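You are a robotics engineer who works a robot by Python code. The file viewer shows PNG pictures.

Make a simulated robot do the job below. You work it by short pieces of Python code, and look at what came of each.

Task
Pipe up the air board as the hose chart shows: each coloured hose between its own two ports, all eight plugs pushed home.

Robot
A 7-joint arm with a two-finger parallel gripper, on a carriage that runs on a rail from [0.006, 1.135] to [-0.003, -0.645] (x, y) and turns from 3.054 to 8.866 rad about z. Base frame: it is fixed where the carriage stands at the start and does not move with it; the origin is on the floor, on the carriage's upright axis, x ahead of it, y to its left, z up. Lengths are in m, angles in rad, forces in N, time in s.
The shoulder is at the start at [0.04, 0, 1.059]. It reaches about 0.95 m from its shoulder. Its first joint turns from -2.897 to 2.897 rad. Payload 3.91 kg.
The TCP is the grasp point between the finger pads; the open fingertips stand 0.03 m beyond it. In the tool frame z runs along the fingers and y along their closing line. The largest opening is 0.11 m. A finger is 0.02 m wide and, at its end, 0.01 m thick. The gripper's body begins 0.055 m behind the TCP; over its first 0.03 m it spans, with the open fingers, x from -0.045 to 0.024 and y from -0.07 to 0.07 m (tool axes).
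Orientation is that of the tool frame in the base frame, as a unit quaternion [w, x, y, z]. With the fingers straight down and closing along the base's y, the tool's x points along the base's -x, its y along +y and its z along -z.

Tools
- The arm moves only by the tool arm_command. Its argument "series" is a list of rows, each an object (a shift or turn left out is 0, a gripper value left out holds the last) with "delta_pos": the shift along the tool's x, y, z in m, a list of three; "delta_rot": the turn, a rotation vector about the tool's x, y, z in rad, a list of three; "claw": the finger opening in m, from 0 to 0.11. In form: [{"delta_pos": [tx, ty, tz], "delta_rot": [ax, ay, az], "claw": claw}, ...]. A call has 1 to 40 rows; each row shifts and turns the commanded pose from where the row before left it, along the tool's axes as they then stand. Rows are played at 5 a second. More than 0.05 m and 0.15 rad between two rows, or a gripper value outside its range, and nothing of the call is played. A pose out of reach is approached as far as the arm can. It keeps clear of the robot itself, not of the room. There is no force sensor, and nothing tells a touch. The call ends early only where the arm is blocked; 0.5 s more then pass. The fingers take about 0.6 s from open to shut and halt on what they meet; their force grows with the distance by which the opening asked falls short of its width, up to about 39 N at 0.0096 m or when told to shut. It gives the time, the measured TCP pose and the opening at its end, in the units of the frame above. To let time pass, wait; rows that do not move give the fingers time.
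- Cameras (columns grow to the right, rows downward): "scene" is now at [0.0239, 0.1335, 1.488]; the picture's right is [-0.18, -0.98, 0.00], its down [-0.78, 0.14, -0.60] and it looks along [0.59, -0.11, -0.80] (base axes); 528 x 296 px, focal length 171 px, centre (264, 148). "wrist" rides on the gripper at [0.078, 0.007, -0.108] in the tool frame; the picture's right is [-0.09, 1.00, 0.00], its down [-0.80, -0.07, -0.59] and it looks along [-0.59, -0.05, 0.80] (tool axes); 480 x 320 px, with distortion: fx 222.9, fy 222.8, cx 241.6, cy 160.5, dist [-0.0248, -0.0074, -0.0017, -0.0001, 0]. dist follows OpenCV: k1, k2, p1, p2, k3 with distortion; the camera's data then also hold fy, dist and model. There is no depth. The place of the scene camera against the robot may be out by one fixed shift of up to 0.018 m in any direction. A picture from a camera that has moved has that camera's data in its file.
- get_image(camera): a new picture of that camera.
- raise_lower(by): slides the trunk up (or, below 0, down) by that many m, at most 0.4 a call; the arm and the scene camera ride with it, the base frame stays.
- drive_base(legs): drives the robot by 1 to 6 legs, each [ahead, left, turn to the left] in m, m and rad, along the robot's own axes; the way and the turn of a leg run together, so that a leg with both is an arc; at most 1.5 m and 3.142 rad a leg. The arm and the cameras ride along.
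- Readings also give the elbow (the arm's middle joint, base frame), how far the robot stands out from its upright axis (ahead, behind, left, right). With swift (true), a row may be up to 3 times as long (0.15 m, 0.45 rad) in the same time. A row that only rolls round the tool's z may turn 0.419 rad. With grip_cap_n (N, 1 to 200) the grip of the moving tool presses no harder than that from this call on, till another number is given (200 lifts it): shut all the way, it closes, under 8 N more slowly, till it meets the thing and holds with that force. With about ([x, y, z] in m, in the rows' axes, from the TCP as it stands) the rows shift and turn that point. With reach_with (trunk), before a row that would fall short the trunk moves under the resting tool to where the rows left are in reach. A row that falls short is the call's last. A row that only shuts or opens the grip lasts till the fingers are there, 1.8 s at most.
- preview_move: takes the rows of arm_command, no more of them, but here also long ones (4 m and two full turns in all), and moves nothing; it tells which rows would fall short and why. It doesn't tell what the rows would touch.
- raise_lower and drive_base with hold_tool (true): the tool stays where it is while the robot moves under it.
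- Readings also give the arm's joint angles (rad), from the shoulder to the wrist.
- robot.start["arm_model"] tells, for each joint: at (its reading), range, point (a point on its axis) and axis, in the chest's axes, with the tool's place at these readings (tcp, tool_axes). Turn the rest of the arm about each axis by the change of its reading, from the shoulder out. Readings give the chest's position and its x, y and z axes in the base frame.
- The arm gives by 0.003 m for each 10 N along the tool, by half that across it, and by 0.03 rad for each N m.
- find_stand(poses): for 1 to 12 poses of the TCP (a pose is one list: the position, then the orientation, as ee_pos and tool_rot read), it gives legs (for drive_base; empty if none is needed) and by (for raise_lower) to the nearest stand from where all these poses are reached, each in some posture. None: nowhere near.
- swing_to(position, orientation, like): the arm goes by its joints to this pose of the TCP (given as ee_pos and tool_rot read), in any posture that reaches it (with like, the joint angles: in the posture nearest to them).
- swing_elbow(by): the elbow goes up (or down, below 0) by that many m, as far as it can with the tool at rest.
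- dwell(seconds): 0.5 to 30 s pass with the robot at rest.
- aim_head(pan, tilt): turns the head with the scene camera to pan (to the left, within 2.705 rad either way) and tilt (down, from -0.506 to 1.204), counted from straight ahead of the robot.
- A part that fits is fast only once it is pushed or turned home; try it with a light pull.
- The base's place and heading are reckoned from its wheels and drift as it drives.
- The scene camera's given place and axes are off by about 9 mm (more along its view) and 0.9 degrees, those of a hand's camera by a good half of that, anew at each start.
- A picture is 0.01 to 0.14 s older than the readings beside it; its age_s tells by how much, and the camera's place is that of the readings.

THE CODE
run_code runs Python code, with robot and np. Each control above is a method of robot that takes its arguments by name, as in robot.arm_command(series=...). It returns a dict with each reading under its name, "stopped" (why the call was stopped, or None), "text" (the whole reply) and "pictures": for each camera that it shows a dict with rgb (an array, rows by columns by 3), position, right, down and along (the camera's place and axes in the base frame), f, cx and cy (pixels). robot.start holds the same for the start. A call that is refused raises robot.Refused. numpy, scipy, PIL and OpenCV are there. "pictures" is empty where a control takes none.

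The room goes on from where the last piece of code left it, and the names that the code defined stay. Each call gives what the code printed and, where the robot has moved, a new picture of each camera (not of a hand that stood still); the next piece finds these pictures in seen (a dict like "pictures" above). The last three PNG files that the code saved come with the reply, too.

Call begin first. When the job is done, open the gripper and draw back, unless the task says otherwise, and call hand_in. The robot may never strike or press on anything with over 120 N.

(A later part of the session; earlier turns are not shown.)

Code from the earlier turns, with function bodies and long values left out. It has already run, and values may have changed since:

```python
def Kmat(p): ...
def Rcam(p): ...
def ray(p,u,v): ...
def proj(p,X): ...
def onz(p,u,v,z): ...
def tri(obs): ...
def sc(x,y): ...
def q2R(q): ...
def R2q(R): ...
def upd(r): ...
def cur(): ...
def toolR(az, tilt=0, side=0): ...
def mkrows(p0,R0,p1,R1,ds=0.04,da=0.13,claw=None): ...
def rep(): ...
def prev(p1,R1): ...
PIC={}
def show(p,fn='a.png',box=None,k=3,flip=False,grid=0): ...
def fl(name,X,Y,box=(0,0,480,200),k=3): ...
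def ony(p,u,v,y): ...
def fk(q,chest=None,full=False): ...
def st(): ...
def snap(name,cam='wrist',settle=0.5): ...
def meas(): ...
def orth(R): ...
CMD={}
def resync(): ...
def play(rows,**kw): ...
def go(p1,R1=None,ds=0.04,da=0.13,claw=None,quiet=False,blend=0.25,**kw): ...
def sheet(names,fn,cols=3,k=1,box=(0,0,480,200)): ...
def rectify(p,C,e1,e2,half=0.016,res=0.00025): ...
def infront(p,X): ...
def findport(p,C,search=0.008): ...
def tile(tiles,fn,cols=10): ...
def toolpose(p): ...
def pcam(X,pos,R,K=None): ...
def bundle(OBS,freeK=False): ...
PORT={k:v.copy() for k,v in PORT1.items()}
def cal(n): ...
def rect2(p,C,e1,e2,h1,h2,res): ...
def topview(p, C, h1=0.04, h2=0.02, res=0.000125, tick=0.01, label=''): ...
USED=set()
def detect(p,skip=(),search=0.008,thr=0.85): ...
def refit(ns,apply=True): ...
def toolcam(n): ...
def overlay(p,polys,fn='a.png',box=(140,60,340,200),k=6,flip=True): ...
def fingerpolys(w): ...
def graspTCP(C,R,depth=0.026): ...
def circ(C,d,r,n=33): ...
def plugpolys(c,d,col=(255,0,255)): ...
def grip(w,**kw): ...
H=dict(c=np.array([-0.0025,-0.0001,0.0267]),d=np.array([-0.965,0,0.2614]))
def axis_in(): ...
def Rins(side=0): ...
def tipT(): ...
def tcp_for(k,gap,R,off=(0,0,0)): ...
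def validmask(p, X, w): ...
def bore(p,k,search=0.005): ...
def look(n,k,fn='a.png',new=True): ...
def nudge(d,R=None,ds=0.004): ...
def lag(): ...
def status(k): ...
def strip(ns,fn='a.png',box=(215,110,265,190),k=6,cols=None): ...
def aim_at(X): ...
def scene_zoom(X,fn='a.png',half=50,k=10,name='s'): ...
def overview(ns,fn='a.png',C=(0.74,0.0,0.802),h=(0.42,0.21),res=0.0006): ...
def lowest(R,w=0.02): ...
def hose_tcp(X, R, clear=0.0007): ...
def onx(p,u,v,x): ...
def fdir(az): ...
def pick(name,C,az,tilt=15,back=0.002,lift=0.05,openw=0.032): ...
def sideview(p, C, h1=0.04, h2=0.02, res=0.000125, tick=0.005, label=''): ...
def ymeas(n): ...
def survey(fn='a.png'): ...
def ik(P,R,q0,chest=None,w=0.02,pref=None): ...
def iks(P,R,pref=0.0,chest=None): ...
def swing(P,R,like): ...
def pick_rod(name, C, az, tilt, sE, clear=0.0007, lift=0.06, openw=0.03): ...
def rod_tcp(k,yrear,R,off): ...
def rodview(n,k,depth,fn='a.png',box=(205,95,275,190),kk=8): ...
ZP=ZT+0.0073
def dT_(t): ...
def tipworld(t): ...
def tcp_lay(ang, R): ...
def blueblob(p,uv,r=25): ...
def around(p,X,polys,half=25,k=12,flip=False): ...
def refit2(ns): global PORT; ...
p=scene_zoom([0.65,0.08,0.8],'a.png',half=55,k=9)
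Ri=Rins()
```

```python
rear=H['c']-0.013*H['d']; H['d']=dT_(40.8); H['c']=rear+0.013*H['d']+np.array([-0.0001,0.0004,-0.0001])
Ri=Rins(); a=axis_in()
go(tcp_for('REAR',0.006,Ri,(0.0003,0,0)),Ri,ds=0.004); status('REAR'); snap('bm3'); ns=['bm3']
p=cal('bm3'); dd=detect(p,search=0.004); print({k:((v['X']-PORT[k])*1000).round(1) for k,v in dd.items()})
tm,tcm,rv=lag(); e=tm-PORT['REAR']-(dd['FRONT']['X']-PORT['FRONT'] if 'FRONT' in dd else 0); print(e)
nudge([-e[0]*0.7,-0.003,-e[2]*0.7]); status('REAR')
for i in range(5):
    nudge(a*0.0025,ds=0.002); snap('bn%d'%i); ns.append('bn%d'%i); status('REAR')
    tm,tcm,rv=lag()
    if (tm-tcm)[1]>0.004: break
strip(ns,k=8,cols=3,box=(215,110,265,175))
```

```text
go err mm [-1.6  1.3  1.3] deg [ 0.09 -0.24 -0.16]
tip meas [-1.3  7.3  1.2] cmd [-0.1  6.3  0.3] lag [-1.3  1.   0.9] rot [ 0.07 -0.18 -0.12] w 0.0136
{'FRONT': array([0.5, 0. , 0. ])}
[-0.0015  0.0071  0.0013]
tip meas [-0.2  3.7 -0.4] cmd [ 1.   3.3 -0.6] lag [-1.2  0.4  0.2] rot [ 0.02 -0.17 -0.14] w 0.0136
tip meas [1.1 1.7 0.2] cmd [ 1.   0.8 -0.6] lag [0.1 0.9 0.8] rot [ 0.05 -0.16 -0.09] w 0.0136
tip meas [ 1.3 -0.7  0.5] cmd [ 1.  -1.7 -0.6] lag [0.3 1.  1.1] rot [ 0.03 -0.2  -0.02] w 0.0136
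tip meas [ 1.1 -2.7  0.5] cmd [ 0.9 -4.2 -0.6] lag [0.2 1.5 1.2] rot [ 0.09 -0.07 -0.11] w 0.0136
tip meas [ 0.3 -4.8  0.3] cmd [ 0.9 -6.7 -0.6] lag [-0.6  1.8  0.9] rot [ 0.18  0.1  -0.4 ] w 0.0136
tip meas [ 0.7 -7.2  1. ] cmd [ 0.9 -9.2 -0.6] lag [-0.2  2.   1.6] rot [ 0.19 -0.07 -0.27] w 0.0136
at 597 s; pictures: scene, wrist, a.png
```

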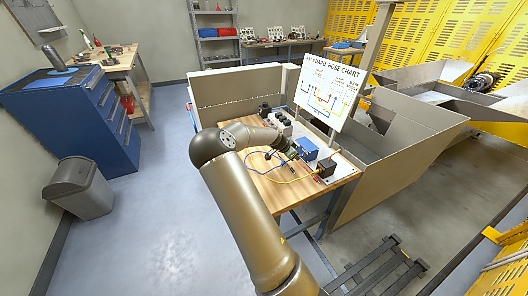

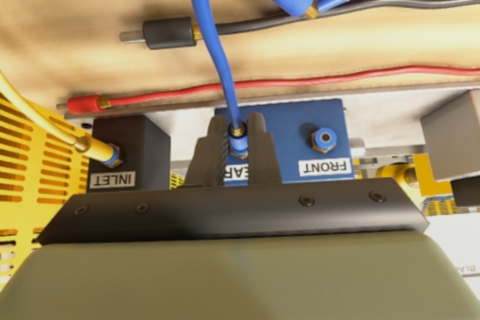

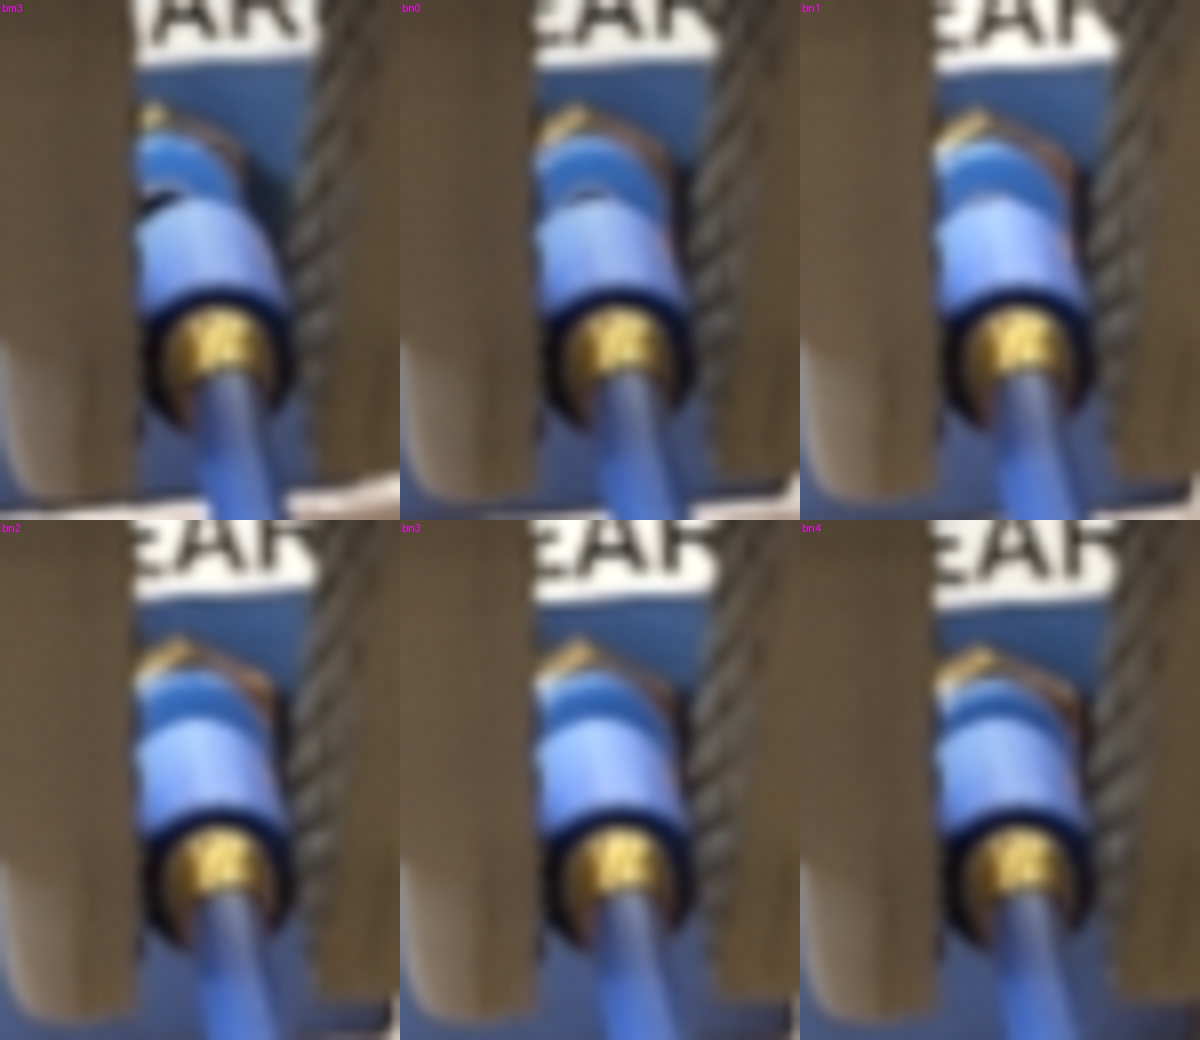

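```python
nudge(a*0.0028,ds=0.002); snap('bo0'); status('REAR'); ns=['bo0']
for i in range(5):
    nudge([0,0,-0.0013],ds=0.002); snap('bo%d'%(i+1)); ns.append('bo%d'%(i+1)); status('REAR')
    tm,tcm,rv=lag()
    if (tm-tcm)[2]>0.0045: break
strip(ns,k=8,cols=3,box=(215,110,265,175))
```

```text
tip meas [ 1.2 -8.7  0.6] cmd [  0.8 -12.   -0.6] lag [0.4 3.3 1.3] rot [-0.   -0.07 -0.07] w 0.0136
tip meas [ 0.4 -9.3 -0.5] cmd [  0.8 -12.   -1.9] lag [-0.4  2.7  1.4] rot [-0.04 -0.07 -0.15] w 0.0136
tip meas [-0.  -9.4 -0.9] cmd [  0.8 -12.   -3.2] lag [-0.9  2.5  2.3] rot [-0.05 -0.12 -0.21] w 0.0136
tip meas [ 0.3 -9.8 -1.4] cmd [  0.8 -12.   -4.5] lag [-0.5  2.2  3.1] rot [-0.08 -0.13 -0.18] w 0.0136
tip meas [-0.2 -9.9 -3.1] cmd [  0.8 -12.   -5.8] lag [-1.   2.1  2.7] rot [-0.03 -0.09 -0.44] w 0.0136
tip meas [ 0.  -9.9 -3.8] cmd [  0.8 -12.   -7.1] lag [-0.8  2.1  3.3] rot [-0.1  -0.07 -0.47] w 0.0136
at 603 s; pictures: scene, wrist, a.png
```

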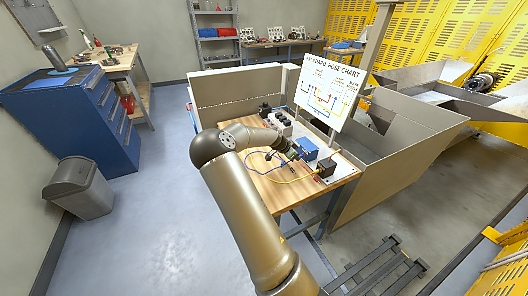

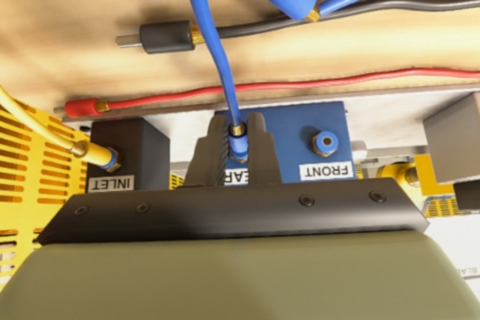

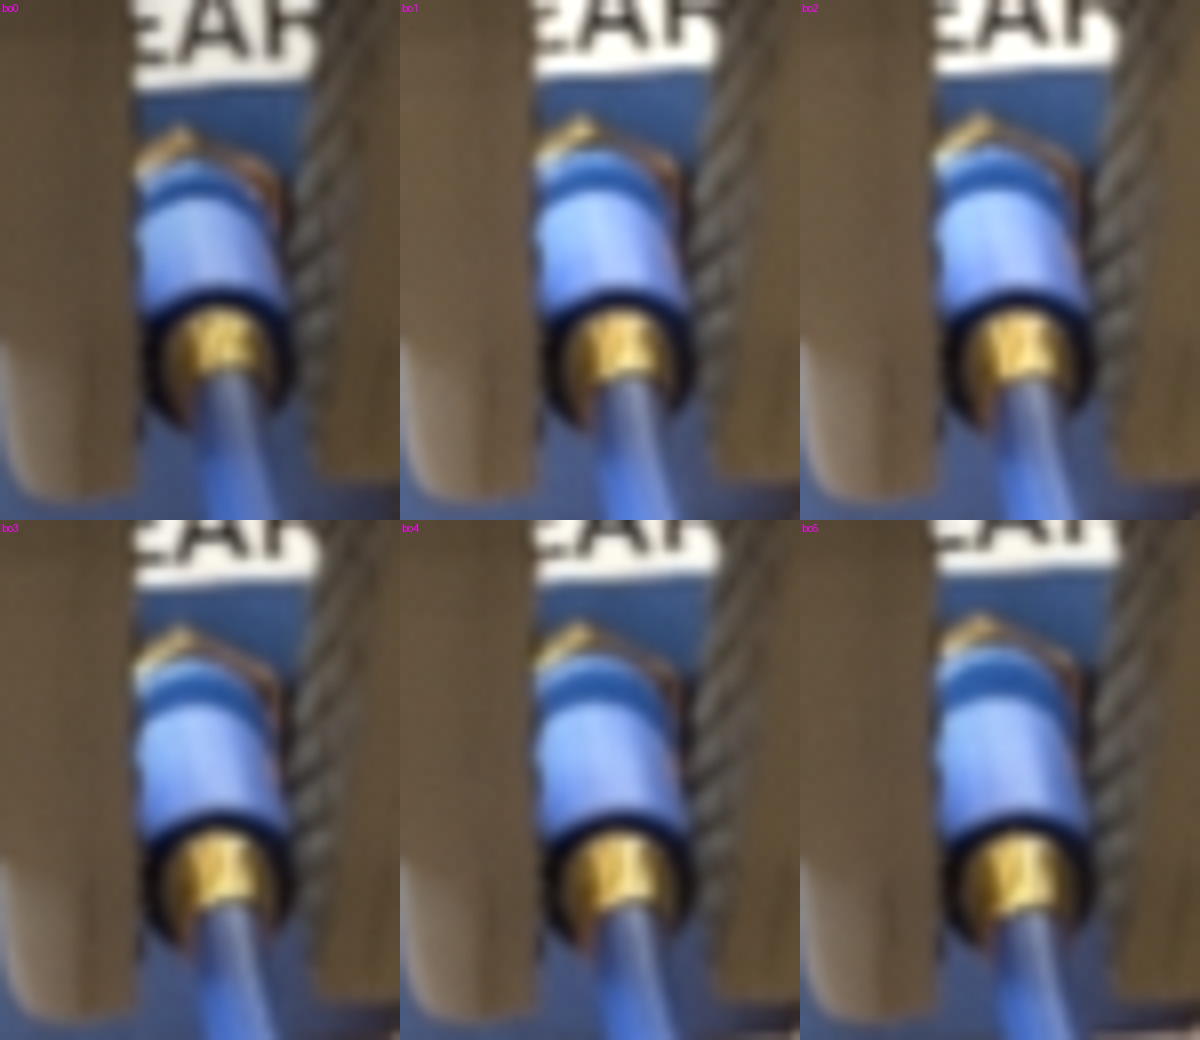

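```python
ns=[]
for i in range(6):
    nudge(a*0.0018+np.array([0,0,-0.0006]),ds=0.003); snap('bq%d'%i); ns.append('bq%d'%i); status('REAR')
    tm,tcm,rv=lag()
    if (tm-tcm)[1]>0.0105: break
strip(ns,k=8,cols=3,box=(215,110,265,175))
```

```text
tip meas [ 0.3 -9.7 -3.7] cmd [  0.8 -13.8  -7.7] lag [-0.5  4.1  4. ] rot [ 0.03 -0.15 -0.25] w 0.0136
tip meas [ 0.4 -9.5 -5.1] cmd [  0.8 -15.6  -8.3] lag [-0.4  6.1  3.2] rot [ 0.22 -0.06 -0.33] w 0.0136
tip meas [ 0.7 -9.7 -5.3] cmd [  0.8 -17.4  -8.9] lag [-0.1  7.7  3.6] rot [ 0.33  0.   -0.39] w 0.0136
tip meas [  0.2 -10.1  -5.5] cmd [  0.8 -19.2  -9.5] lag [-0.5  9.1  4. ] rot [ 0.42  0.07 -0.36] w 0.0136
tip meas [-0.  -9.8 -6.2] cmd [  0.7 -21.  -10.1] lag [-0.7 11.2  3.9] rot [ 0.49 -0.02 -0.43] w 0.0136
at 608 s; pictures: scene, wrist, a.png
```

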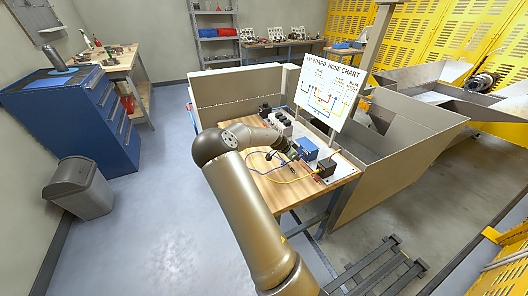

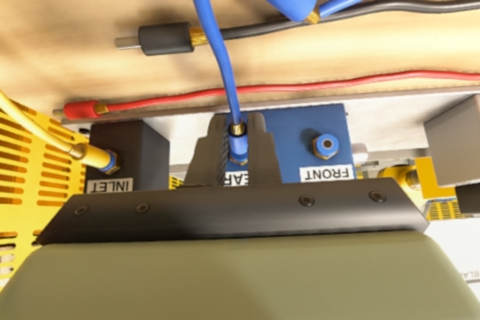

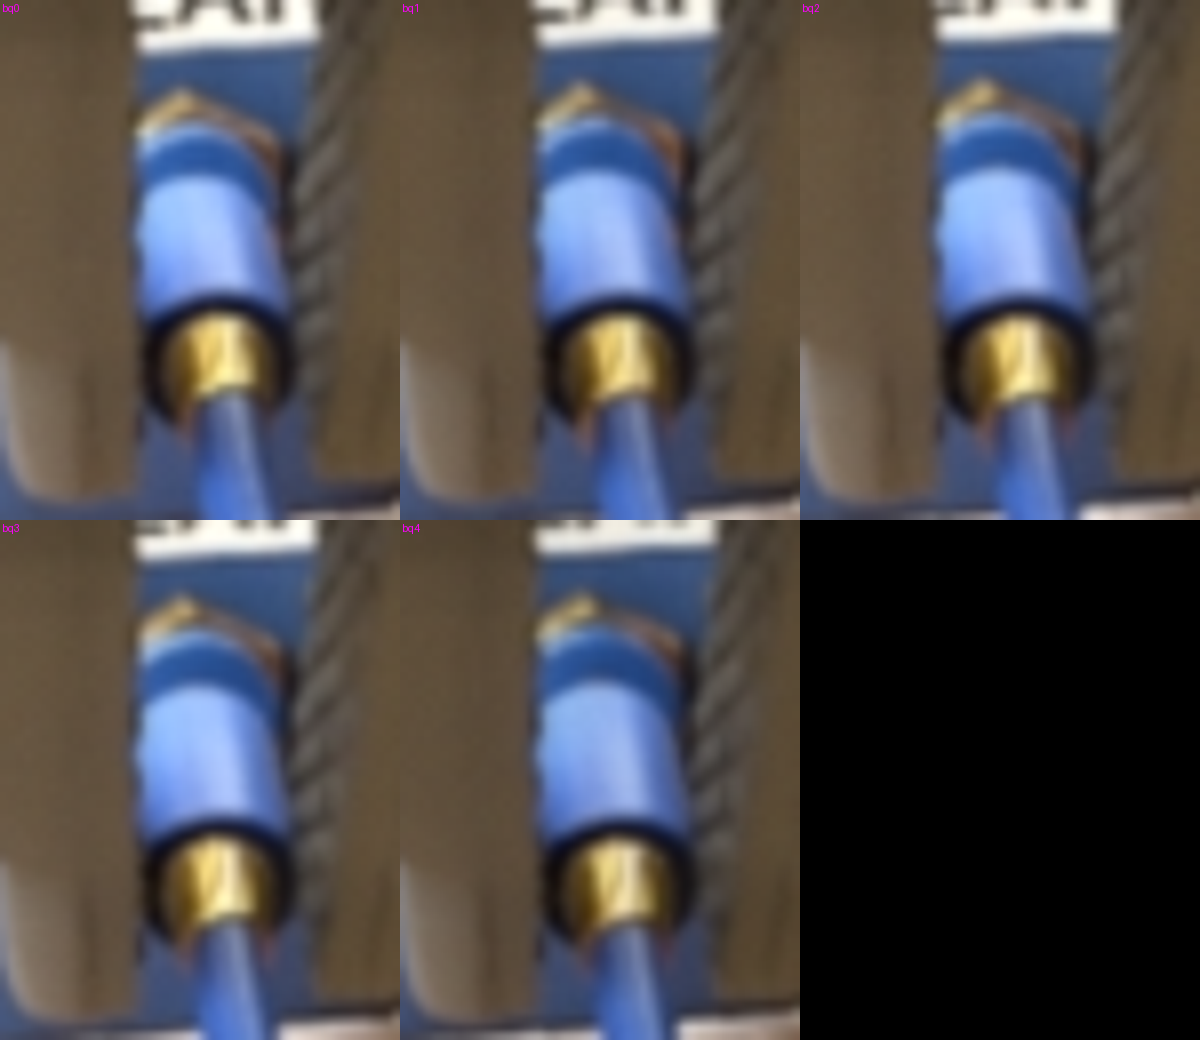

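```python
nudge(-a*0.009+np.array([0,0,0.003]),ds=0.003); status('REAR')
nudge(np.array([-0.0003,0.001,0.0065]),ds=0.002); snap('br0'); status('REAR'); ns=['br0']
play([{'claw':0.0}],grip_cap_n=7)
for i in range(5):
    nudge(a*0.0016,ds=0.002); snap('br%d'%(i+1)); ns.append('br%d'%(i+1)); status('REAR')
strip(ns,k=8,cols=3,box=(215,110,265,175))
```

```text
tip meas [-0.1 -8.9 -4.5] cmd [  0.8 -12.   -7.1] lag [-0.9  3.1  2.6] rot [ 0.29 -0.14 -0.11] w 0.0136
tip meas [-0.6 -8.9 -1.7] cmd [  0.5 -11.   -0.6] lag [-1.1  2.1 -1.1] rot [ 0.62 -0.01 -0.2 ] w 0.0136
tip meas [-0.  -9.6  0.4] cmd [  0.5 -12.6  -0.6] lag [-0.5  3.   1. ] rot [0.27 0.12 0.14] w 0.0141
tip meas [ 0.5 -9.7  0.2] cmd [  0.5 -14.2  -0.6] lag [-0.   4.4  0.8] rot [0.32 0.11 0.2 ] w 0.0141
tip meas [ 0.9 -9.9  0.1] cmd [  0.5 -15.8  -0.6] lag [0.4 5.9 0.7] rot [0.36 0.12 0.35] w 0.0141
tip meas [  0.6 -11.8  -0.1] cmd [  0.5 -17.4  -0.6] lag [0.1 5.6 0.5] rot [0.31 0.18 0.17] w 0.0144
tip meas [  0.6 -12.    0. ] cmd [  0.4 -19.   -0.6] lag [0.2 6.9 0.6] rot [0.39 0.17 0.24] w 0.0144
at 615 s; pictures: scene, wrist, a.png
```

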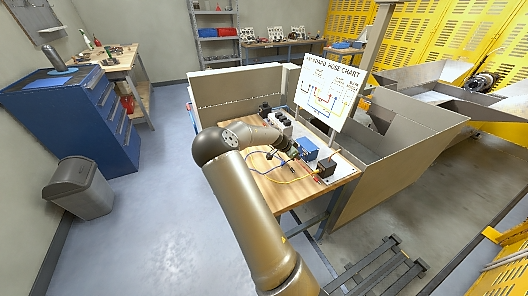

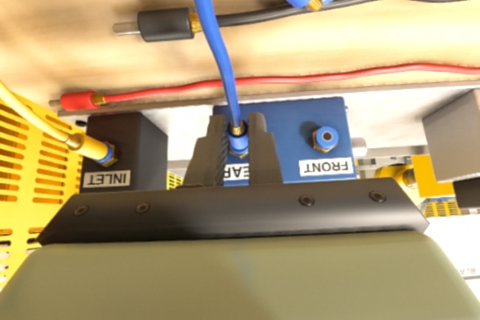

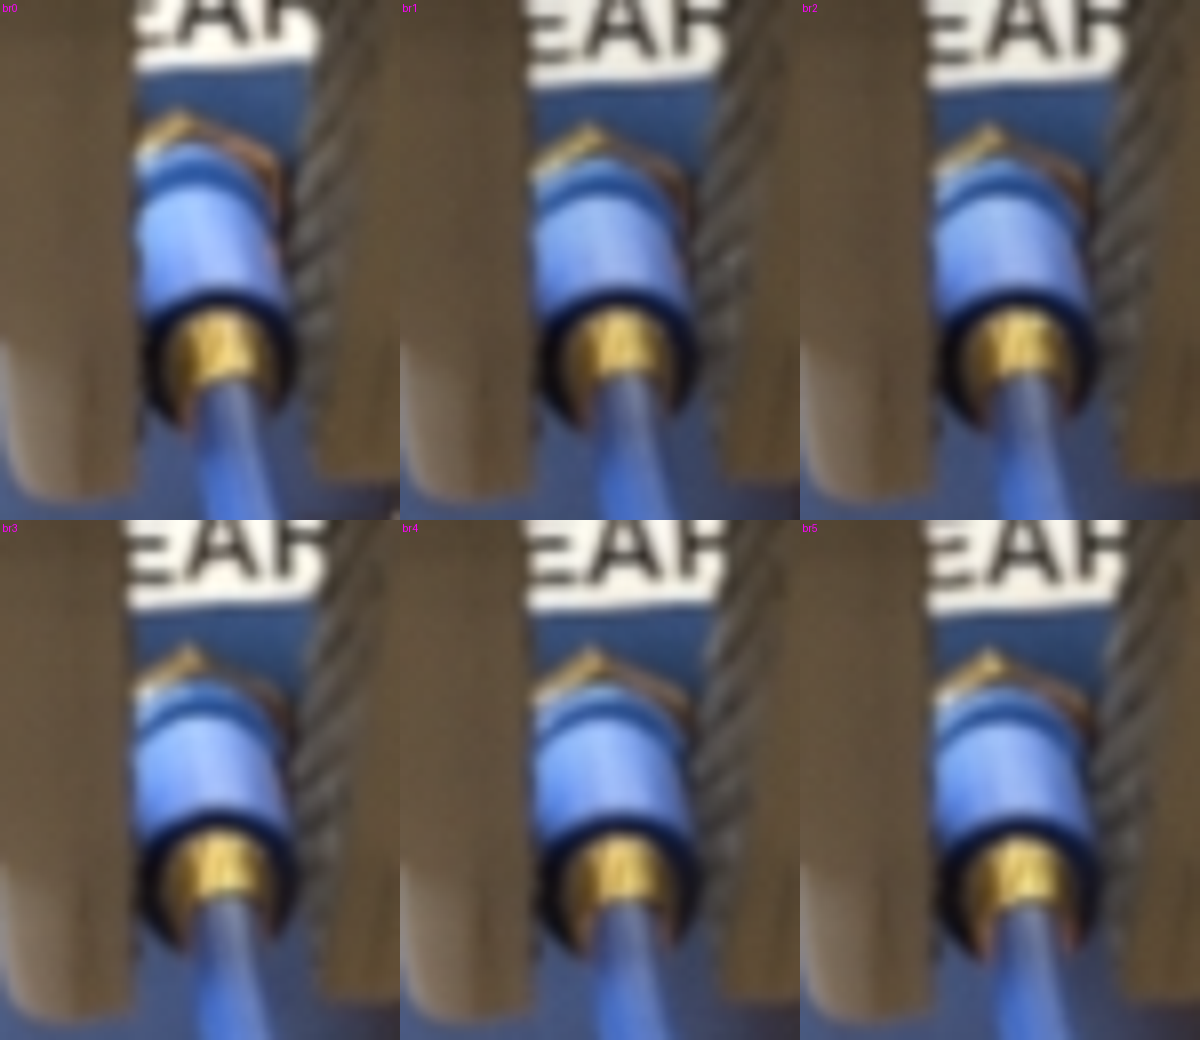

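```python
ns=[]
def depth_img(n,k='FRONT'):
    p=cal(n); d=findport(p,PORT[k],0.005); return None if d is None else ((d['X']-PORT[k])*1000).round(1)
for i,cap in enumerate((9,9,11,11,13,13)):
    play([{'claw':0.0}],grip_cap_n=cap); nudge(a*0.0016,ds=0.002); snap('bs%d'%i); ns.append('bs%d'%i); print(cap,end=' '); status('REAR')
    tm,tcm,rv=lag()
    if (tm-PORT['REAR'])[1]<-0.0175: break
strip(ns,k=8,cols=3,box=(215,110,265,175))
```

```text
9 tip meas [  0.2 -14.4   0. ] cmd [  0.4 -20.6  -0.6] lag [-0.2  6.2  0.7] rot [0.35 0.17 0.13] w 0.0145
9 tip meas [ -0.4 -16.1   0.2] cmd [  0.4 -22.2  -0.6] lag [-0.8  6.   0.8] rot [0.31 0.11 0.15] w 0.0145
11 tip meas [  0.4 -18.1  -0.8] cmd [  0.4 -23.8  -0.6] lag [-0.   5.6 -0.2] rot [0.42 0.15 0.18] w 0.0143
at 619 s; pictures: scene, wrist, a.png
```

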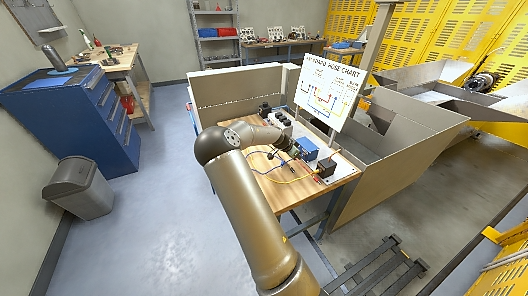

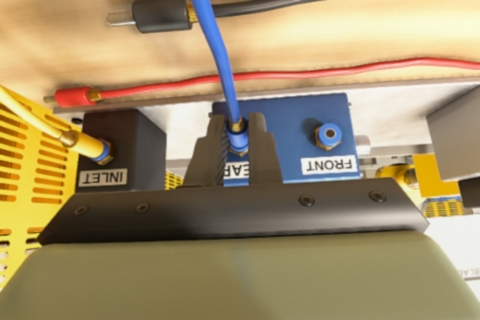

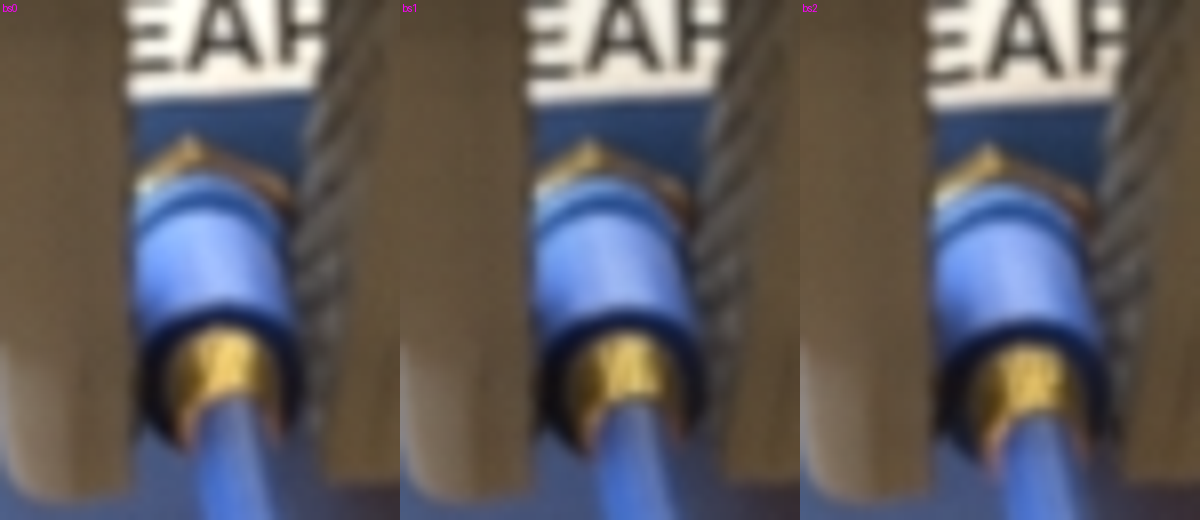

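```python
ns=[]
for i,cap in enumerate((16,16,22,22,200,200)):
    play([{'claw':0.0}],grip_cap_n=cap); nudge(a*0.0014,ds=0.002); snap('bt%d'%i); ns.append('bt%d'%i); print(cap,end=' '); status('REAR')
    tm,tcm,rv=lag()
    if (tm-tcm)[1]>0.0115: break
strip(ns,k=8,cols=3,box=(215,105,265,175))
```

```text
16 tip meas [  0.4 -18.3  -0.7] cmd [  0.4 -25.2  -0.6] lag [ 0.1  6.9 -0.1] rot [ 0.72  0.25 -0.09] w 0.0139
16 tip meas [ -0.1 -21.8  -0.5] cmd [  0.4 -26.6  -0.6] lag [-0.5  4.8  0.1] rot [0.6  0.15 0.01] w 0.0139
22 tip meas [  0.2 -22.4   0.3] cmd [  0.3 -28.   -0.6] lag [-0.2  5.6  0.9] rot [ 0.43  0.01 -0.01] w 0.0137
22 tip meas [  0.3 -22.6  -0.9] cmd [  0.3 -29.4  -0.6] lag [-0.1  6.8 -0.2] rot [ 0.6   0.2  -0.04] w 0.0137
200 tip meas [  0.9 -22.4  -0.5] cmd [  0.3 -30.8  -0.6] lag [0.6 8.4 0.2] rot [0.57 0.15 0.01] w 0.0134
200 tip meas [  0.5 -22.6  -0.8] cmd [  0.3 -32.2  -0.6] lag [ 0.2  9.6 -0.2] rot [ 0.7   0.24 -0.1 ] w 0.0134
at 627 s; pictures: scene, wrist, a.png
```

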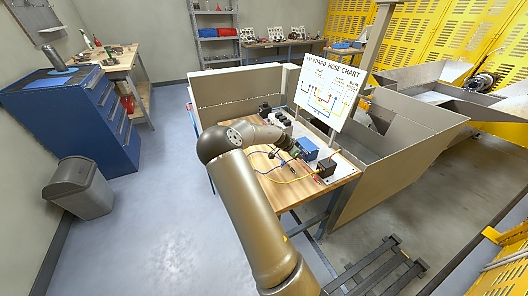

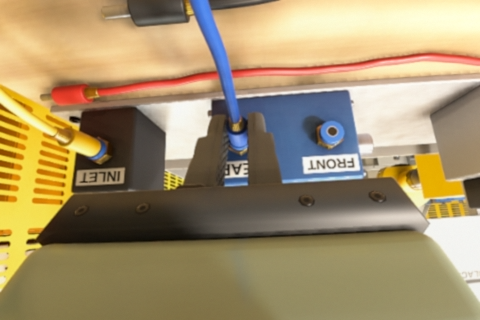

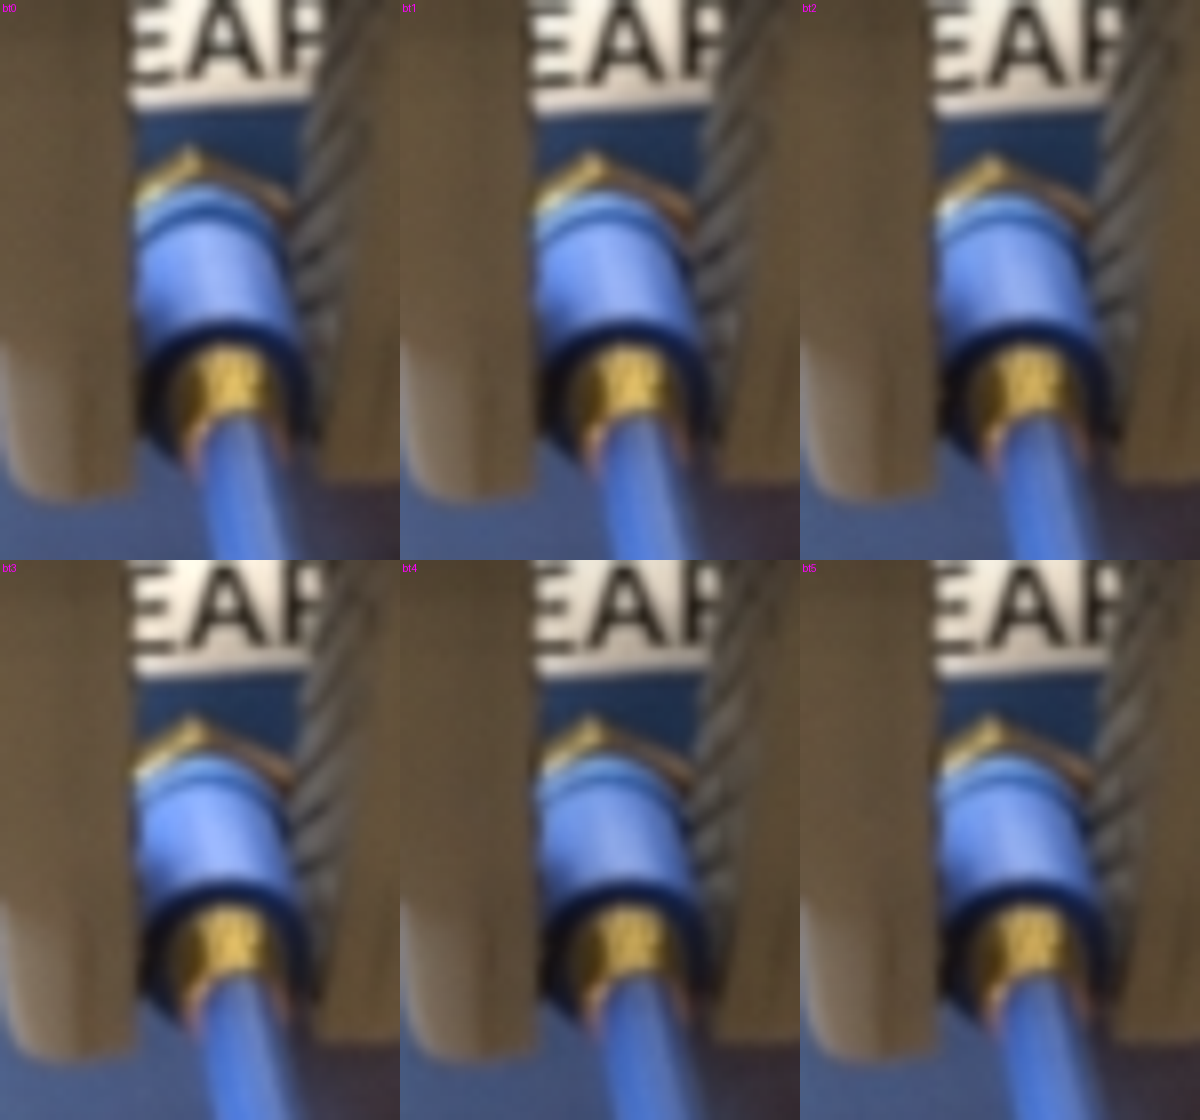

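```python
nudge(-a*0.009,ds=0.003); snap('bu0'); status('REAR')
nudge(-a*0.004,ds=0.002); snap('bu1'); status('REAR')
nudge(a*0.0035,ds=0.002); status('REAR')
grip(0.03); snap('bu2'); go(CMD['p']+np.array([0,0.0,0.035]),ds=0.012,quiet=True)
USED.add('REAR')
go([0.535,-0.075,0.93],toolR(-90,0),claw=0.11,ds=0.02); p=cal(snap('bu3'))
tile([topview(p,PORT[k]+[0,0.02,0],0.025,0.04,res=0.000125,tick=0.005) for k in('INLET','REAR')],'b.png',2)
def survey(fn='a.png'):
    go([0.50,0.05,1.08],toolR(-90,-5),claw=0.11,quiet=True); snap('o1')
    go([0.62,0.05,1.08],toolR(-90,-5,10),quiet=True); snap('o2')
    go([0.74,0.06,1.06],toolR(-90,-5,25),quiet=True); snap('o3')
    go([0.84,0.07,1.06],toolR(-90,-5,50),quiet=True); snap('o4')
    overview(['o1','o2','o3','o4'],fn)
survey()
```

```text
tip meas [ -0.2 -22.2   0.7] cmd [  0.4 -23.2  -0.6] lag [-0.6  1.   1.3] rot [-0.22 -0.16  0.19] w 0.0134
tip meas [  0.3 -21.6   1.1] cmd [  0.4 -19.2  -0.6] lag [-0.1 -2.4  1.7] rot [-0.56 -0.22  0.21] w 0.0134
tip meas [  0.4 -21.7   0.6] cmd [  0.4 -22.7  -0.6] lag [-0.   1.   1.2] rot [-0.34 -0.08  0.05] w 0.0134
go err mm [-0.6  0.8  0.6] deg [-0.08  0.08  0.07]
at 643 s; pictures: scene, wrist, b.png, a.png
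```

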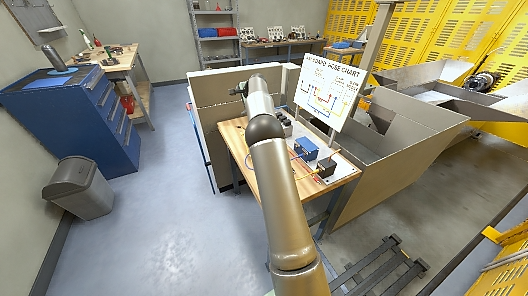

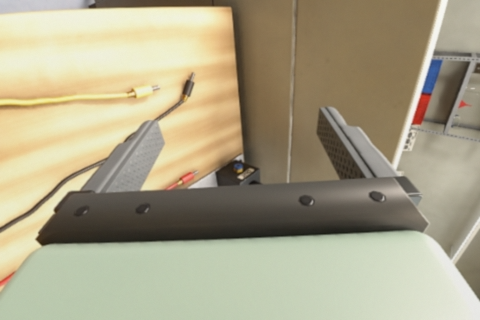

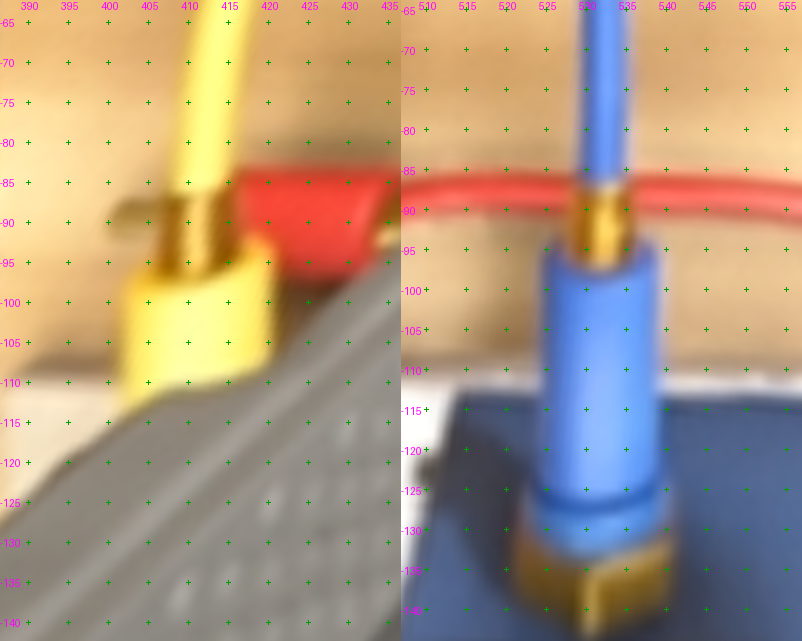

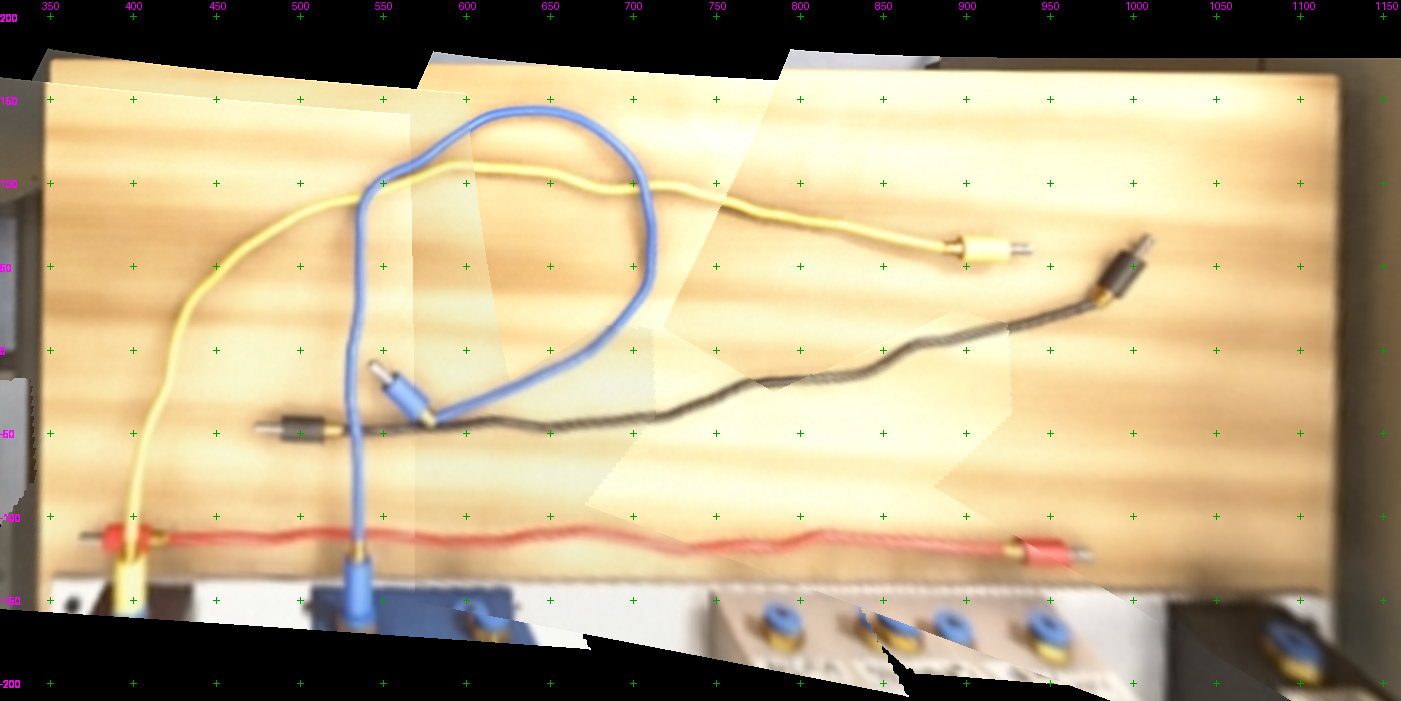

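```python
go([0.63,0.09,0.93],toolR(-90,-15),claw=0.11); snap('o1')
go([0.63,0.01,0.93],toolR(-90,-15)); snap('o2')
go([0.57,0.05,0.93],toolR(-90,-15)); snap('o3')
overview(['o1','o2','o3'],'a.png',C=(0.62,0.045,0.804),h=(0.125,0.115),res=0.0002)
```

```text
go err mm [-0.1  1.9  1.2] deg [-0.09 -0.16  0.15]
go err mm [-0.   0.9  0.6] deg [-0.22  0.14  0.4 ]
go err mm [-2.7 -0.2 -0.8] deg [-0.1   0.19  0.11]
at 649 s; pictures: scene, wrist, a.png
```

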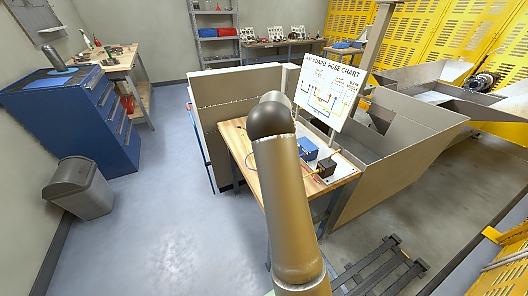

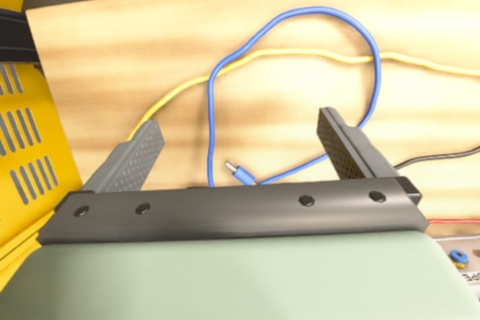

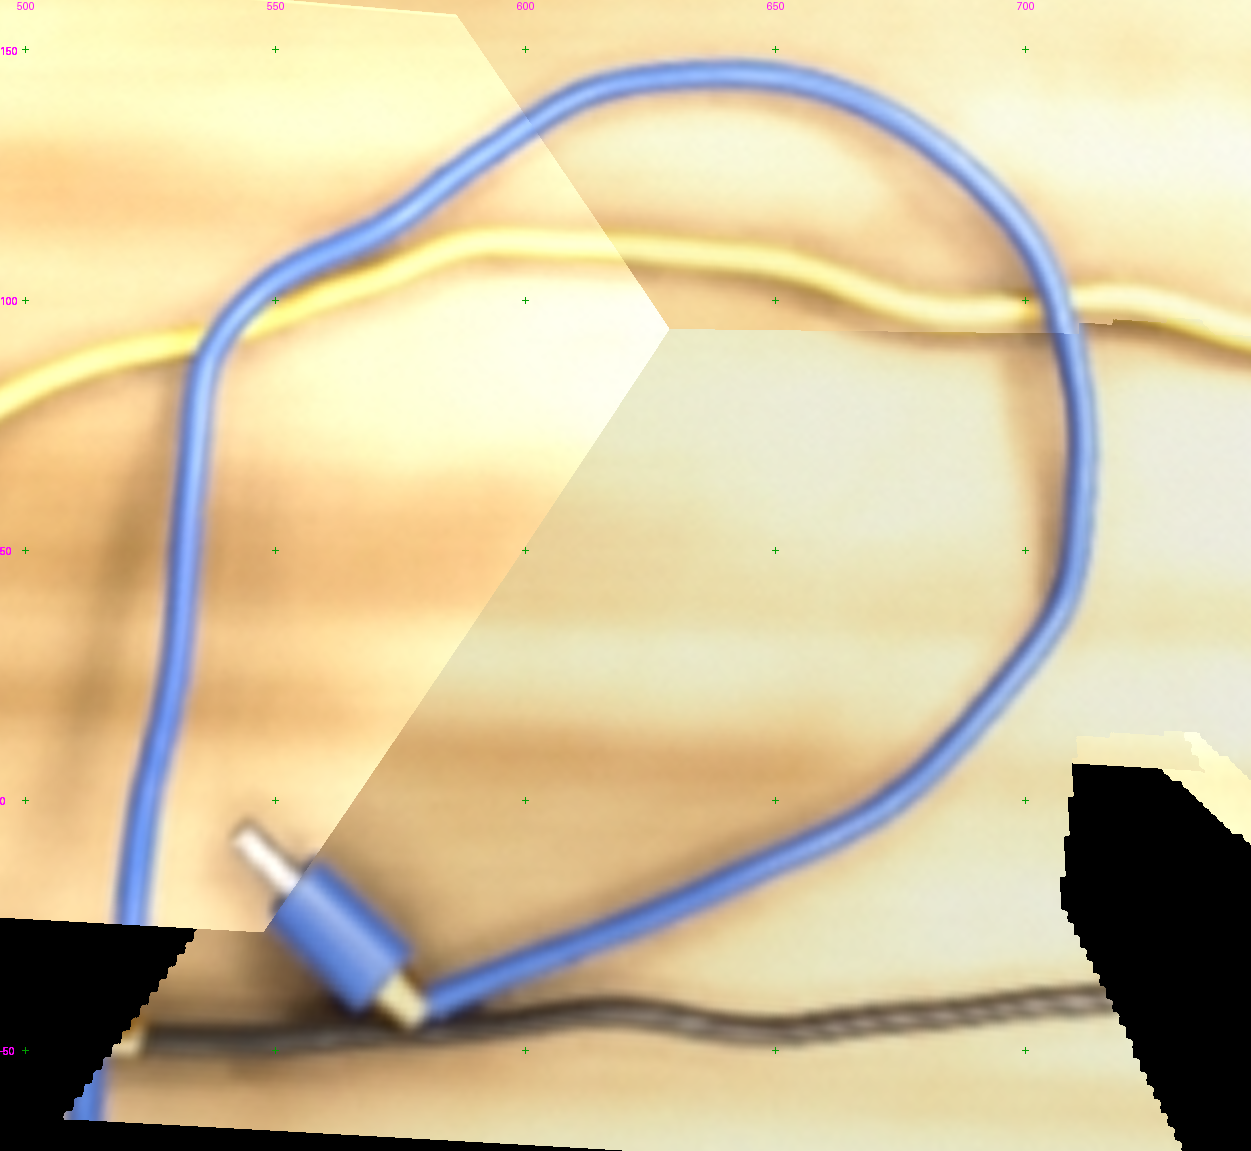

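```python
R=toolR(-158,35); T=hose_tcp([0.630,-0.0225],R)
go([0.63,0.0,0.92],toolR(-130,20),claw=0.015)
go(T+[0,0,0.025],R,ds=0.02); p=cal(snap('n0')); topview(p,[0.61,-0.025,0.8015],0.06,0.035).save('b.png'); rep()
```

```text
go err mm [ 0.8 -1.4 -0.5] deg [ 0.24 -0.02 -0.06]
go err mm [-0.2 -0.6  0.1] deg [-0.27 -0.16 -0.12]
t 653.1 pos [0.64, -0.0148, 0.8539] q [0.061, 0.936, 0.184, -0.294] w 0.0156 j [0.248, 1.438, -0.867, 0.185, 0.4, 2.004, 2.267] elb [0.4028, 0.1373, 0.9945] chest [0.0016, 0.2546, 0.9668]
at 653 s; pictures: scene, wrist, b.png
```

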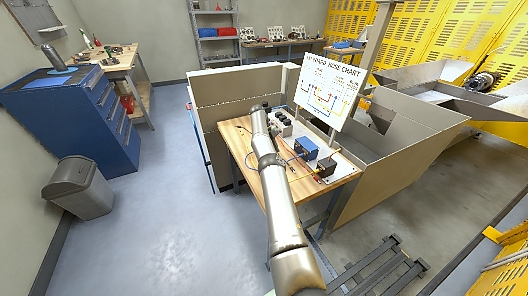

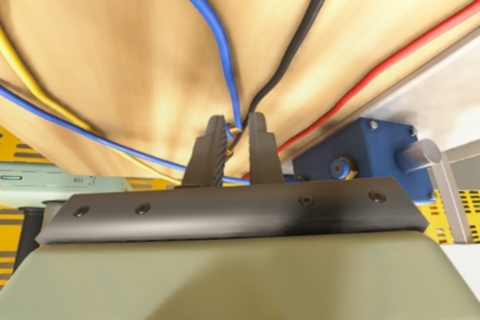

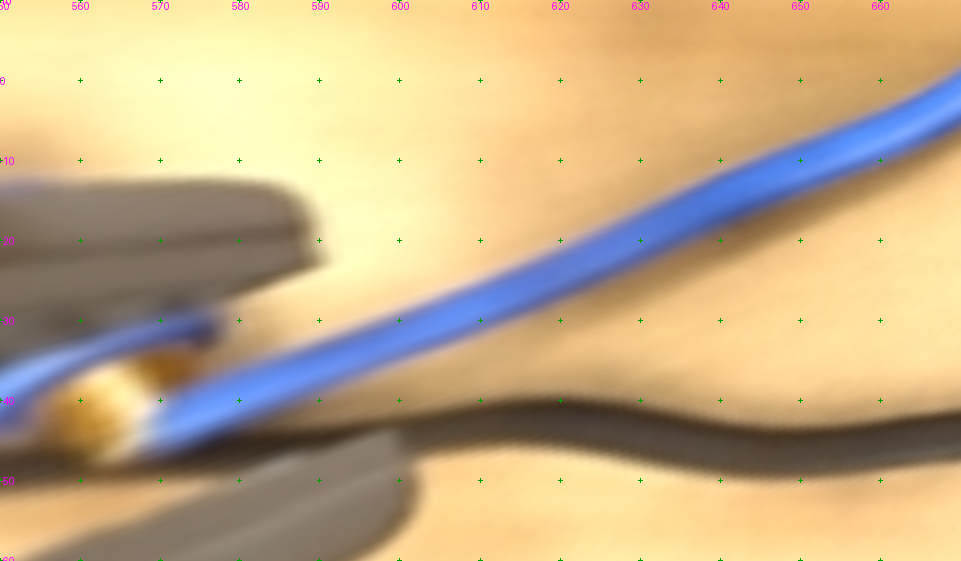

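```python
R=toolR(-158,24); T=hose_tcp([0.630,-0.0195],R)
go(T+[0,0,0.02],R,ds=0.01,da=0.08); go(T+[0,0,0.004],R,ds=0.008); go(T,R,ds=0.004); grip(0); snap('n1'); rep()
go(T+[0,0.005,0.025],R,ds=0.008); snap('n2')
go(T+[0.0,0.01,0.07],R,ds=0.012); snap('n3',settle=1.5)
sheet(['n1','n2','n3'],'a.png',3,3,(160,60,320,195))
```

```text
go err mm [ 0.5 -1.2 -0.1] deg [0.08 0.08 0.3 ]
go err mm [ 0.6 -1.1  0.6] deg [ 0.09  0.07 -0.19]
go err mm [ 0.5 -1.3  1.2] deg [ 0.07  0.13 -0.21]
t 656.7 pos [0.6354, -0.0137, 0.8319] q [0.041, 0.959, 0.192, -0.206] w 0.0049 j [0.075, 1.239, -0.827, 0.771, 0.436, 1.587, 2.164] elb [0.4042, 0.2038, 1.0688] chest [0.0015, 0.2544, 0.9708]
go err mm [ 0.3 -0.9 -0.3] deg [-0.11  0.11  0.25]
go err mm [-0.9  0.9 -0.4] deg [-0.06  0.13  0.23]
at 662 s; pictures: scene, wrist, a.png
```

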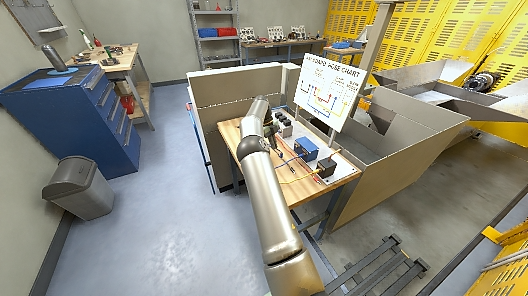

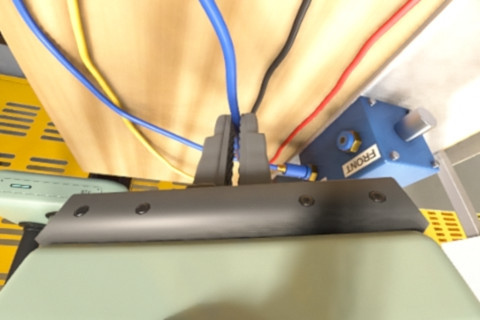

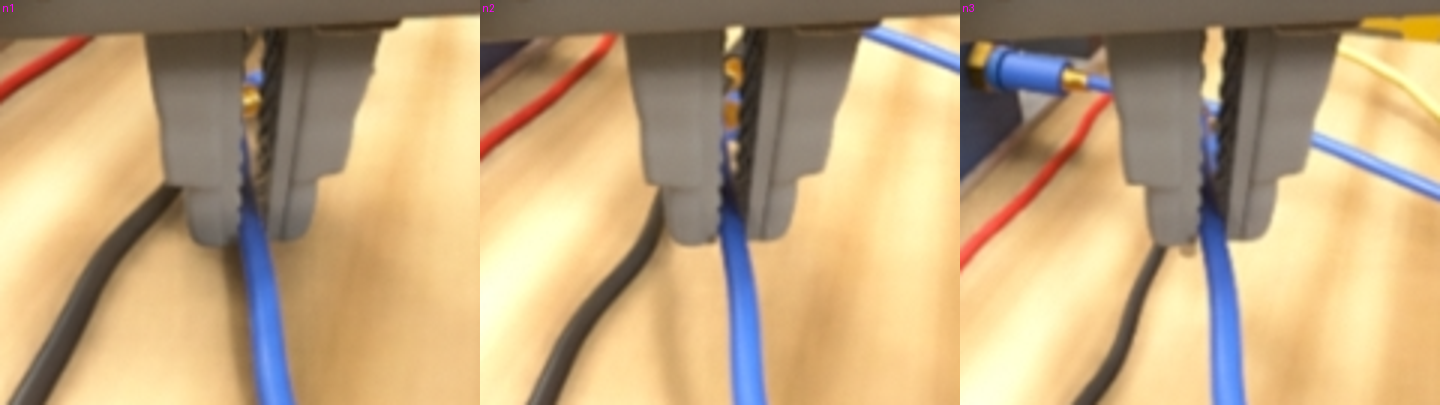

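```python
import time
am=robot.start['arm_model']
import json
print(json.dumps(am, default=lambda o: np.round(o,4).tolist())[:2500])
print(cur())
```

```text
{"at": [0.7285, 0.07732, -0.08954, 1.73451, 0.00716, 1.32994, -0.81926], "range": [[-2.86234, 2.86234], [-1.46608, 2.05949], [-2.56563, 2.56563], [0.03491, 2.56563], [-2.86234, 2.86234], [-2.00713, 2.00713], [-3.00197, 3.00197]], "point": [[0.04, 0.0, -0.16], [0.04, 0.0, 0.0], [0.0466, -0.0059, 0.1137], [0.0877, -0.047, 0.376], [0.1704, -0.1352, 0.3852], [0.3327, -0.3089, 0.3268], [0.3327, -0.3089, 0.2568]], "axis": [[0.0, 0.0, -1.0], [0.6657, 0.7462, 0.0], [0.0576, -0.0514, 0.997], [0.7295, 0.6839, -0.0069], [0.663, -0.7096, -0.2384], [0.7307, 0.6827, 0.0], [0.0001, 0.0, -1.0]], "slides": [false, false, false, false, false, false, false], "tcp": [0.3327, -0.3089, 0.1218], "tool_axes": [[-1.0, 0.0, -0.0001], [0.0, 1.0, 0.0], [0.0001, 0.0, -1.0]]}
(array([ 0.6336, -0.0021,  0.8996]), array([[ 0.8423,  0.385 , -0.3774],
       [ 0.3514, -0.9229, -0.1573],
       [-0.4088, -0.0001, -0.9126]]))
at 662 s; pictures: none, as the robot has not moved
```

```python
import inspect
p,R=cur()
scene_zoom(p+np.array([0,0,-0.03]),'a.png',half=45,k=10,name='s')
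snap('w0','wrist')
from PIL import Image
Image.fromarray(PIC['w0']['rgb']).resize((960,640),Image.BICUBIC).save('b.png')
```

```text
at 667 s; pictures: scene, wrist, a.png, b.png
```

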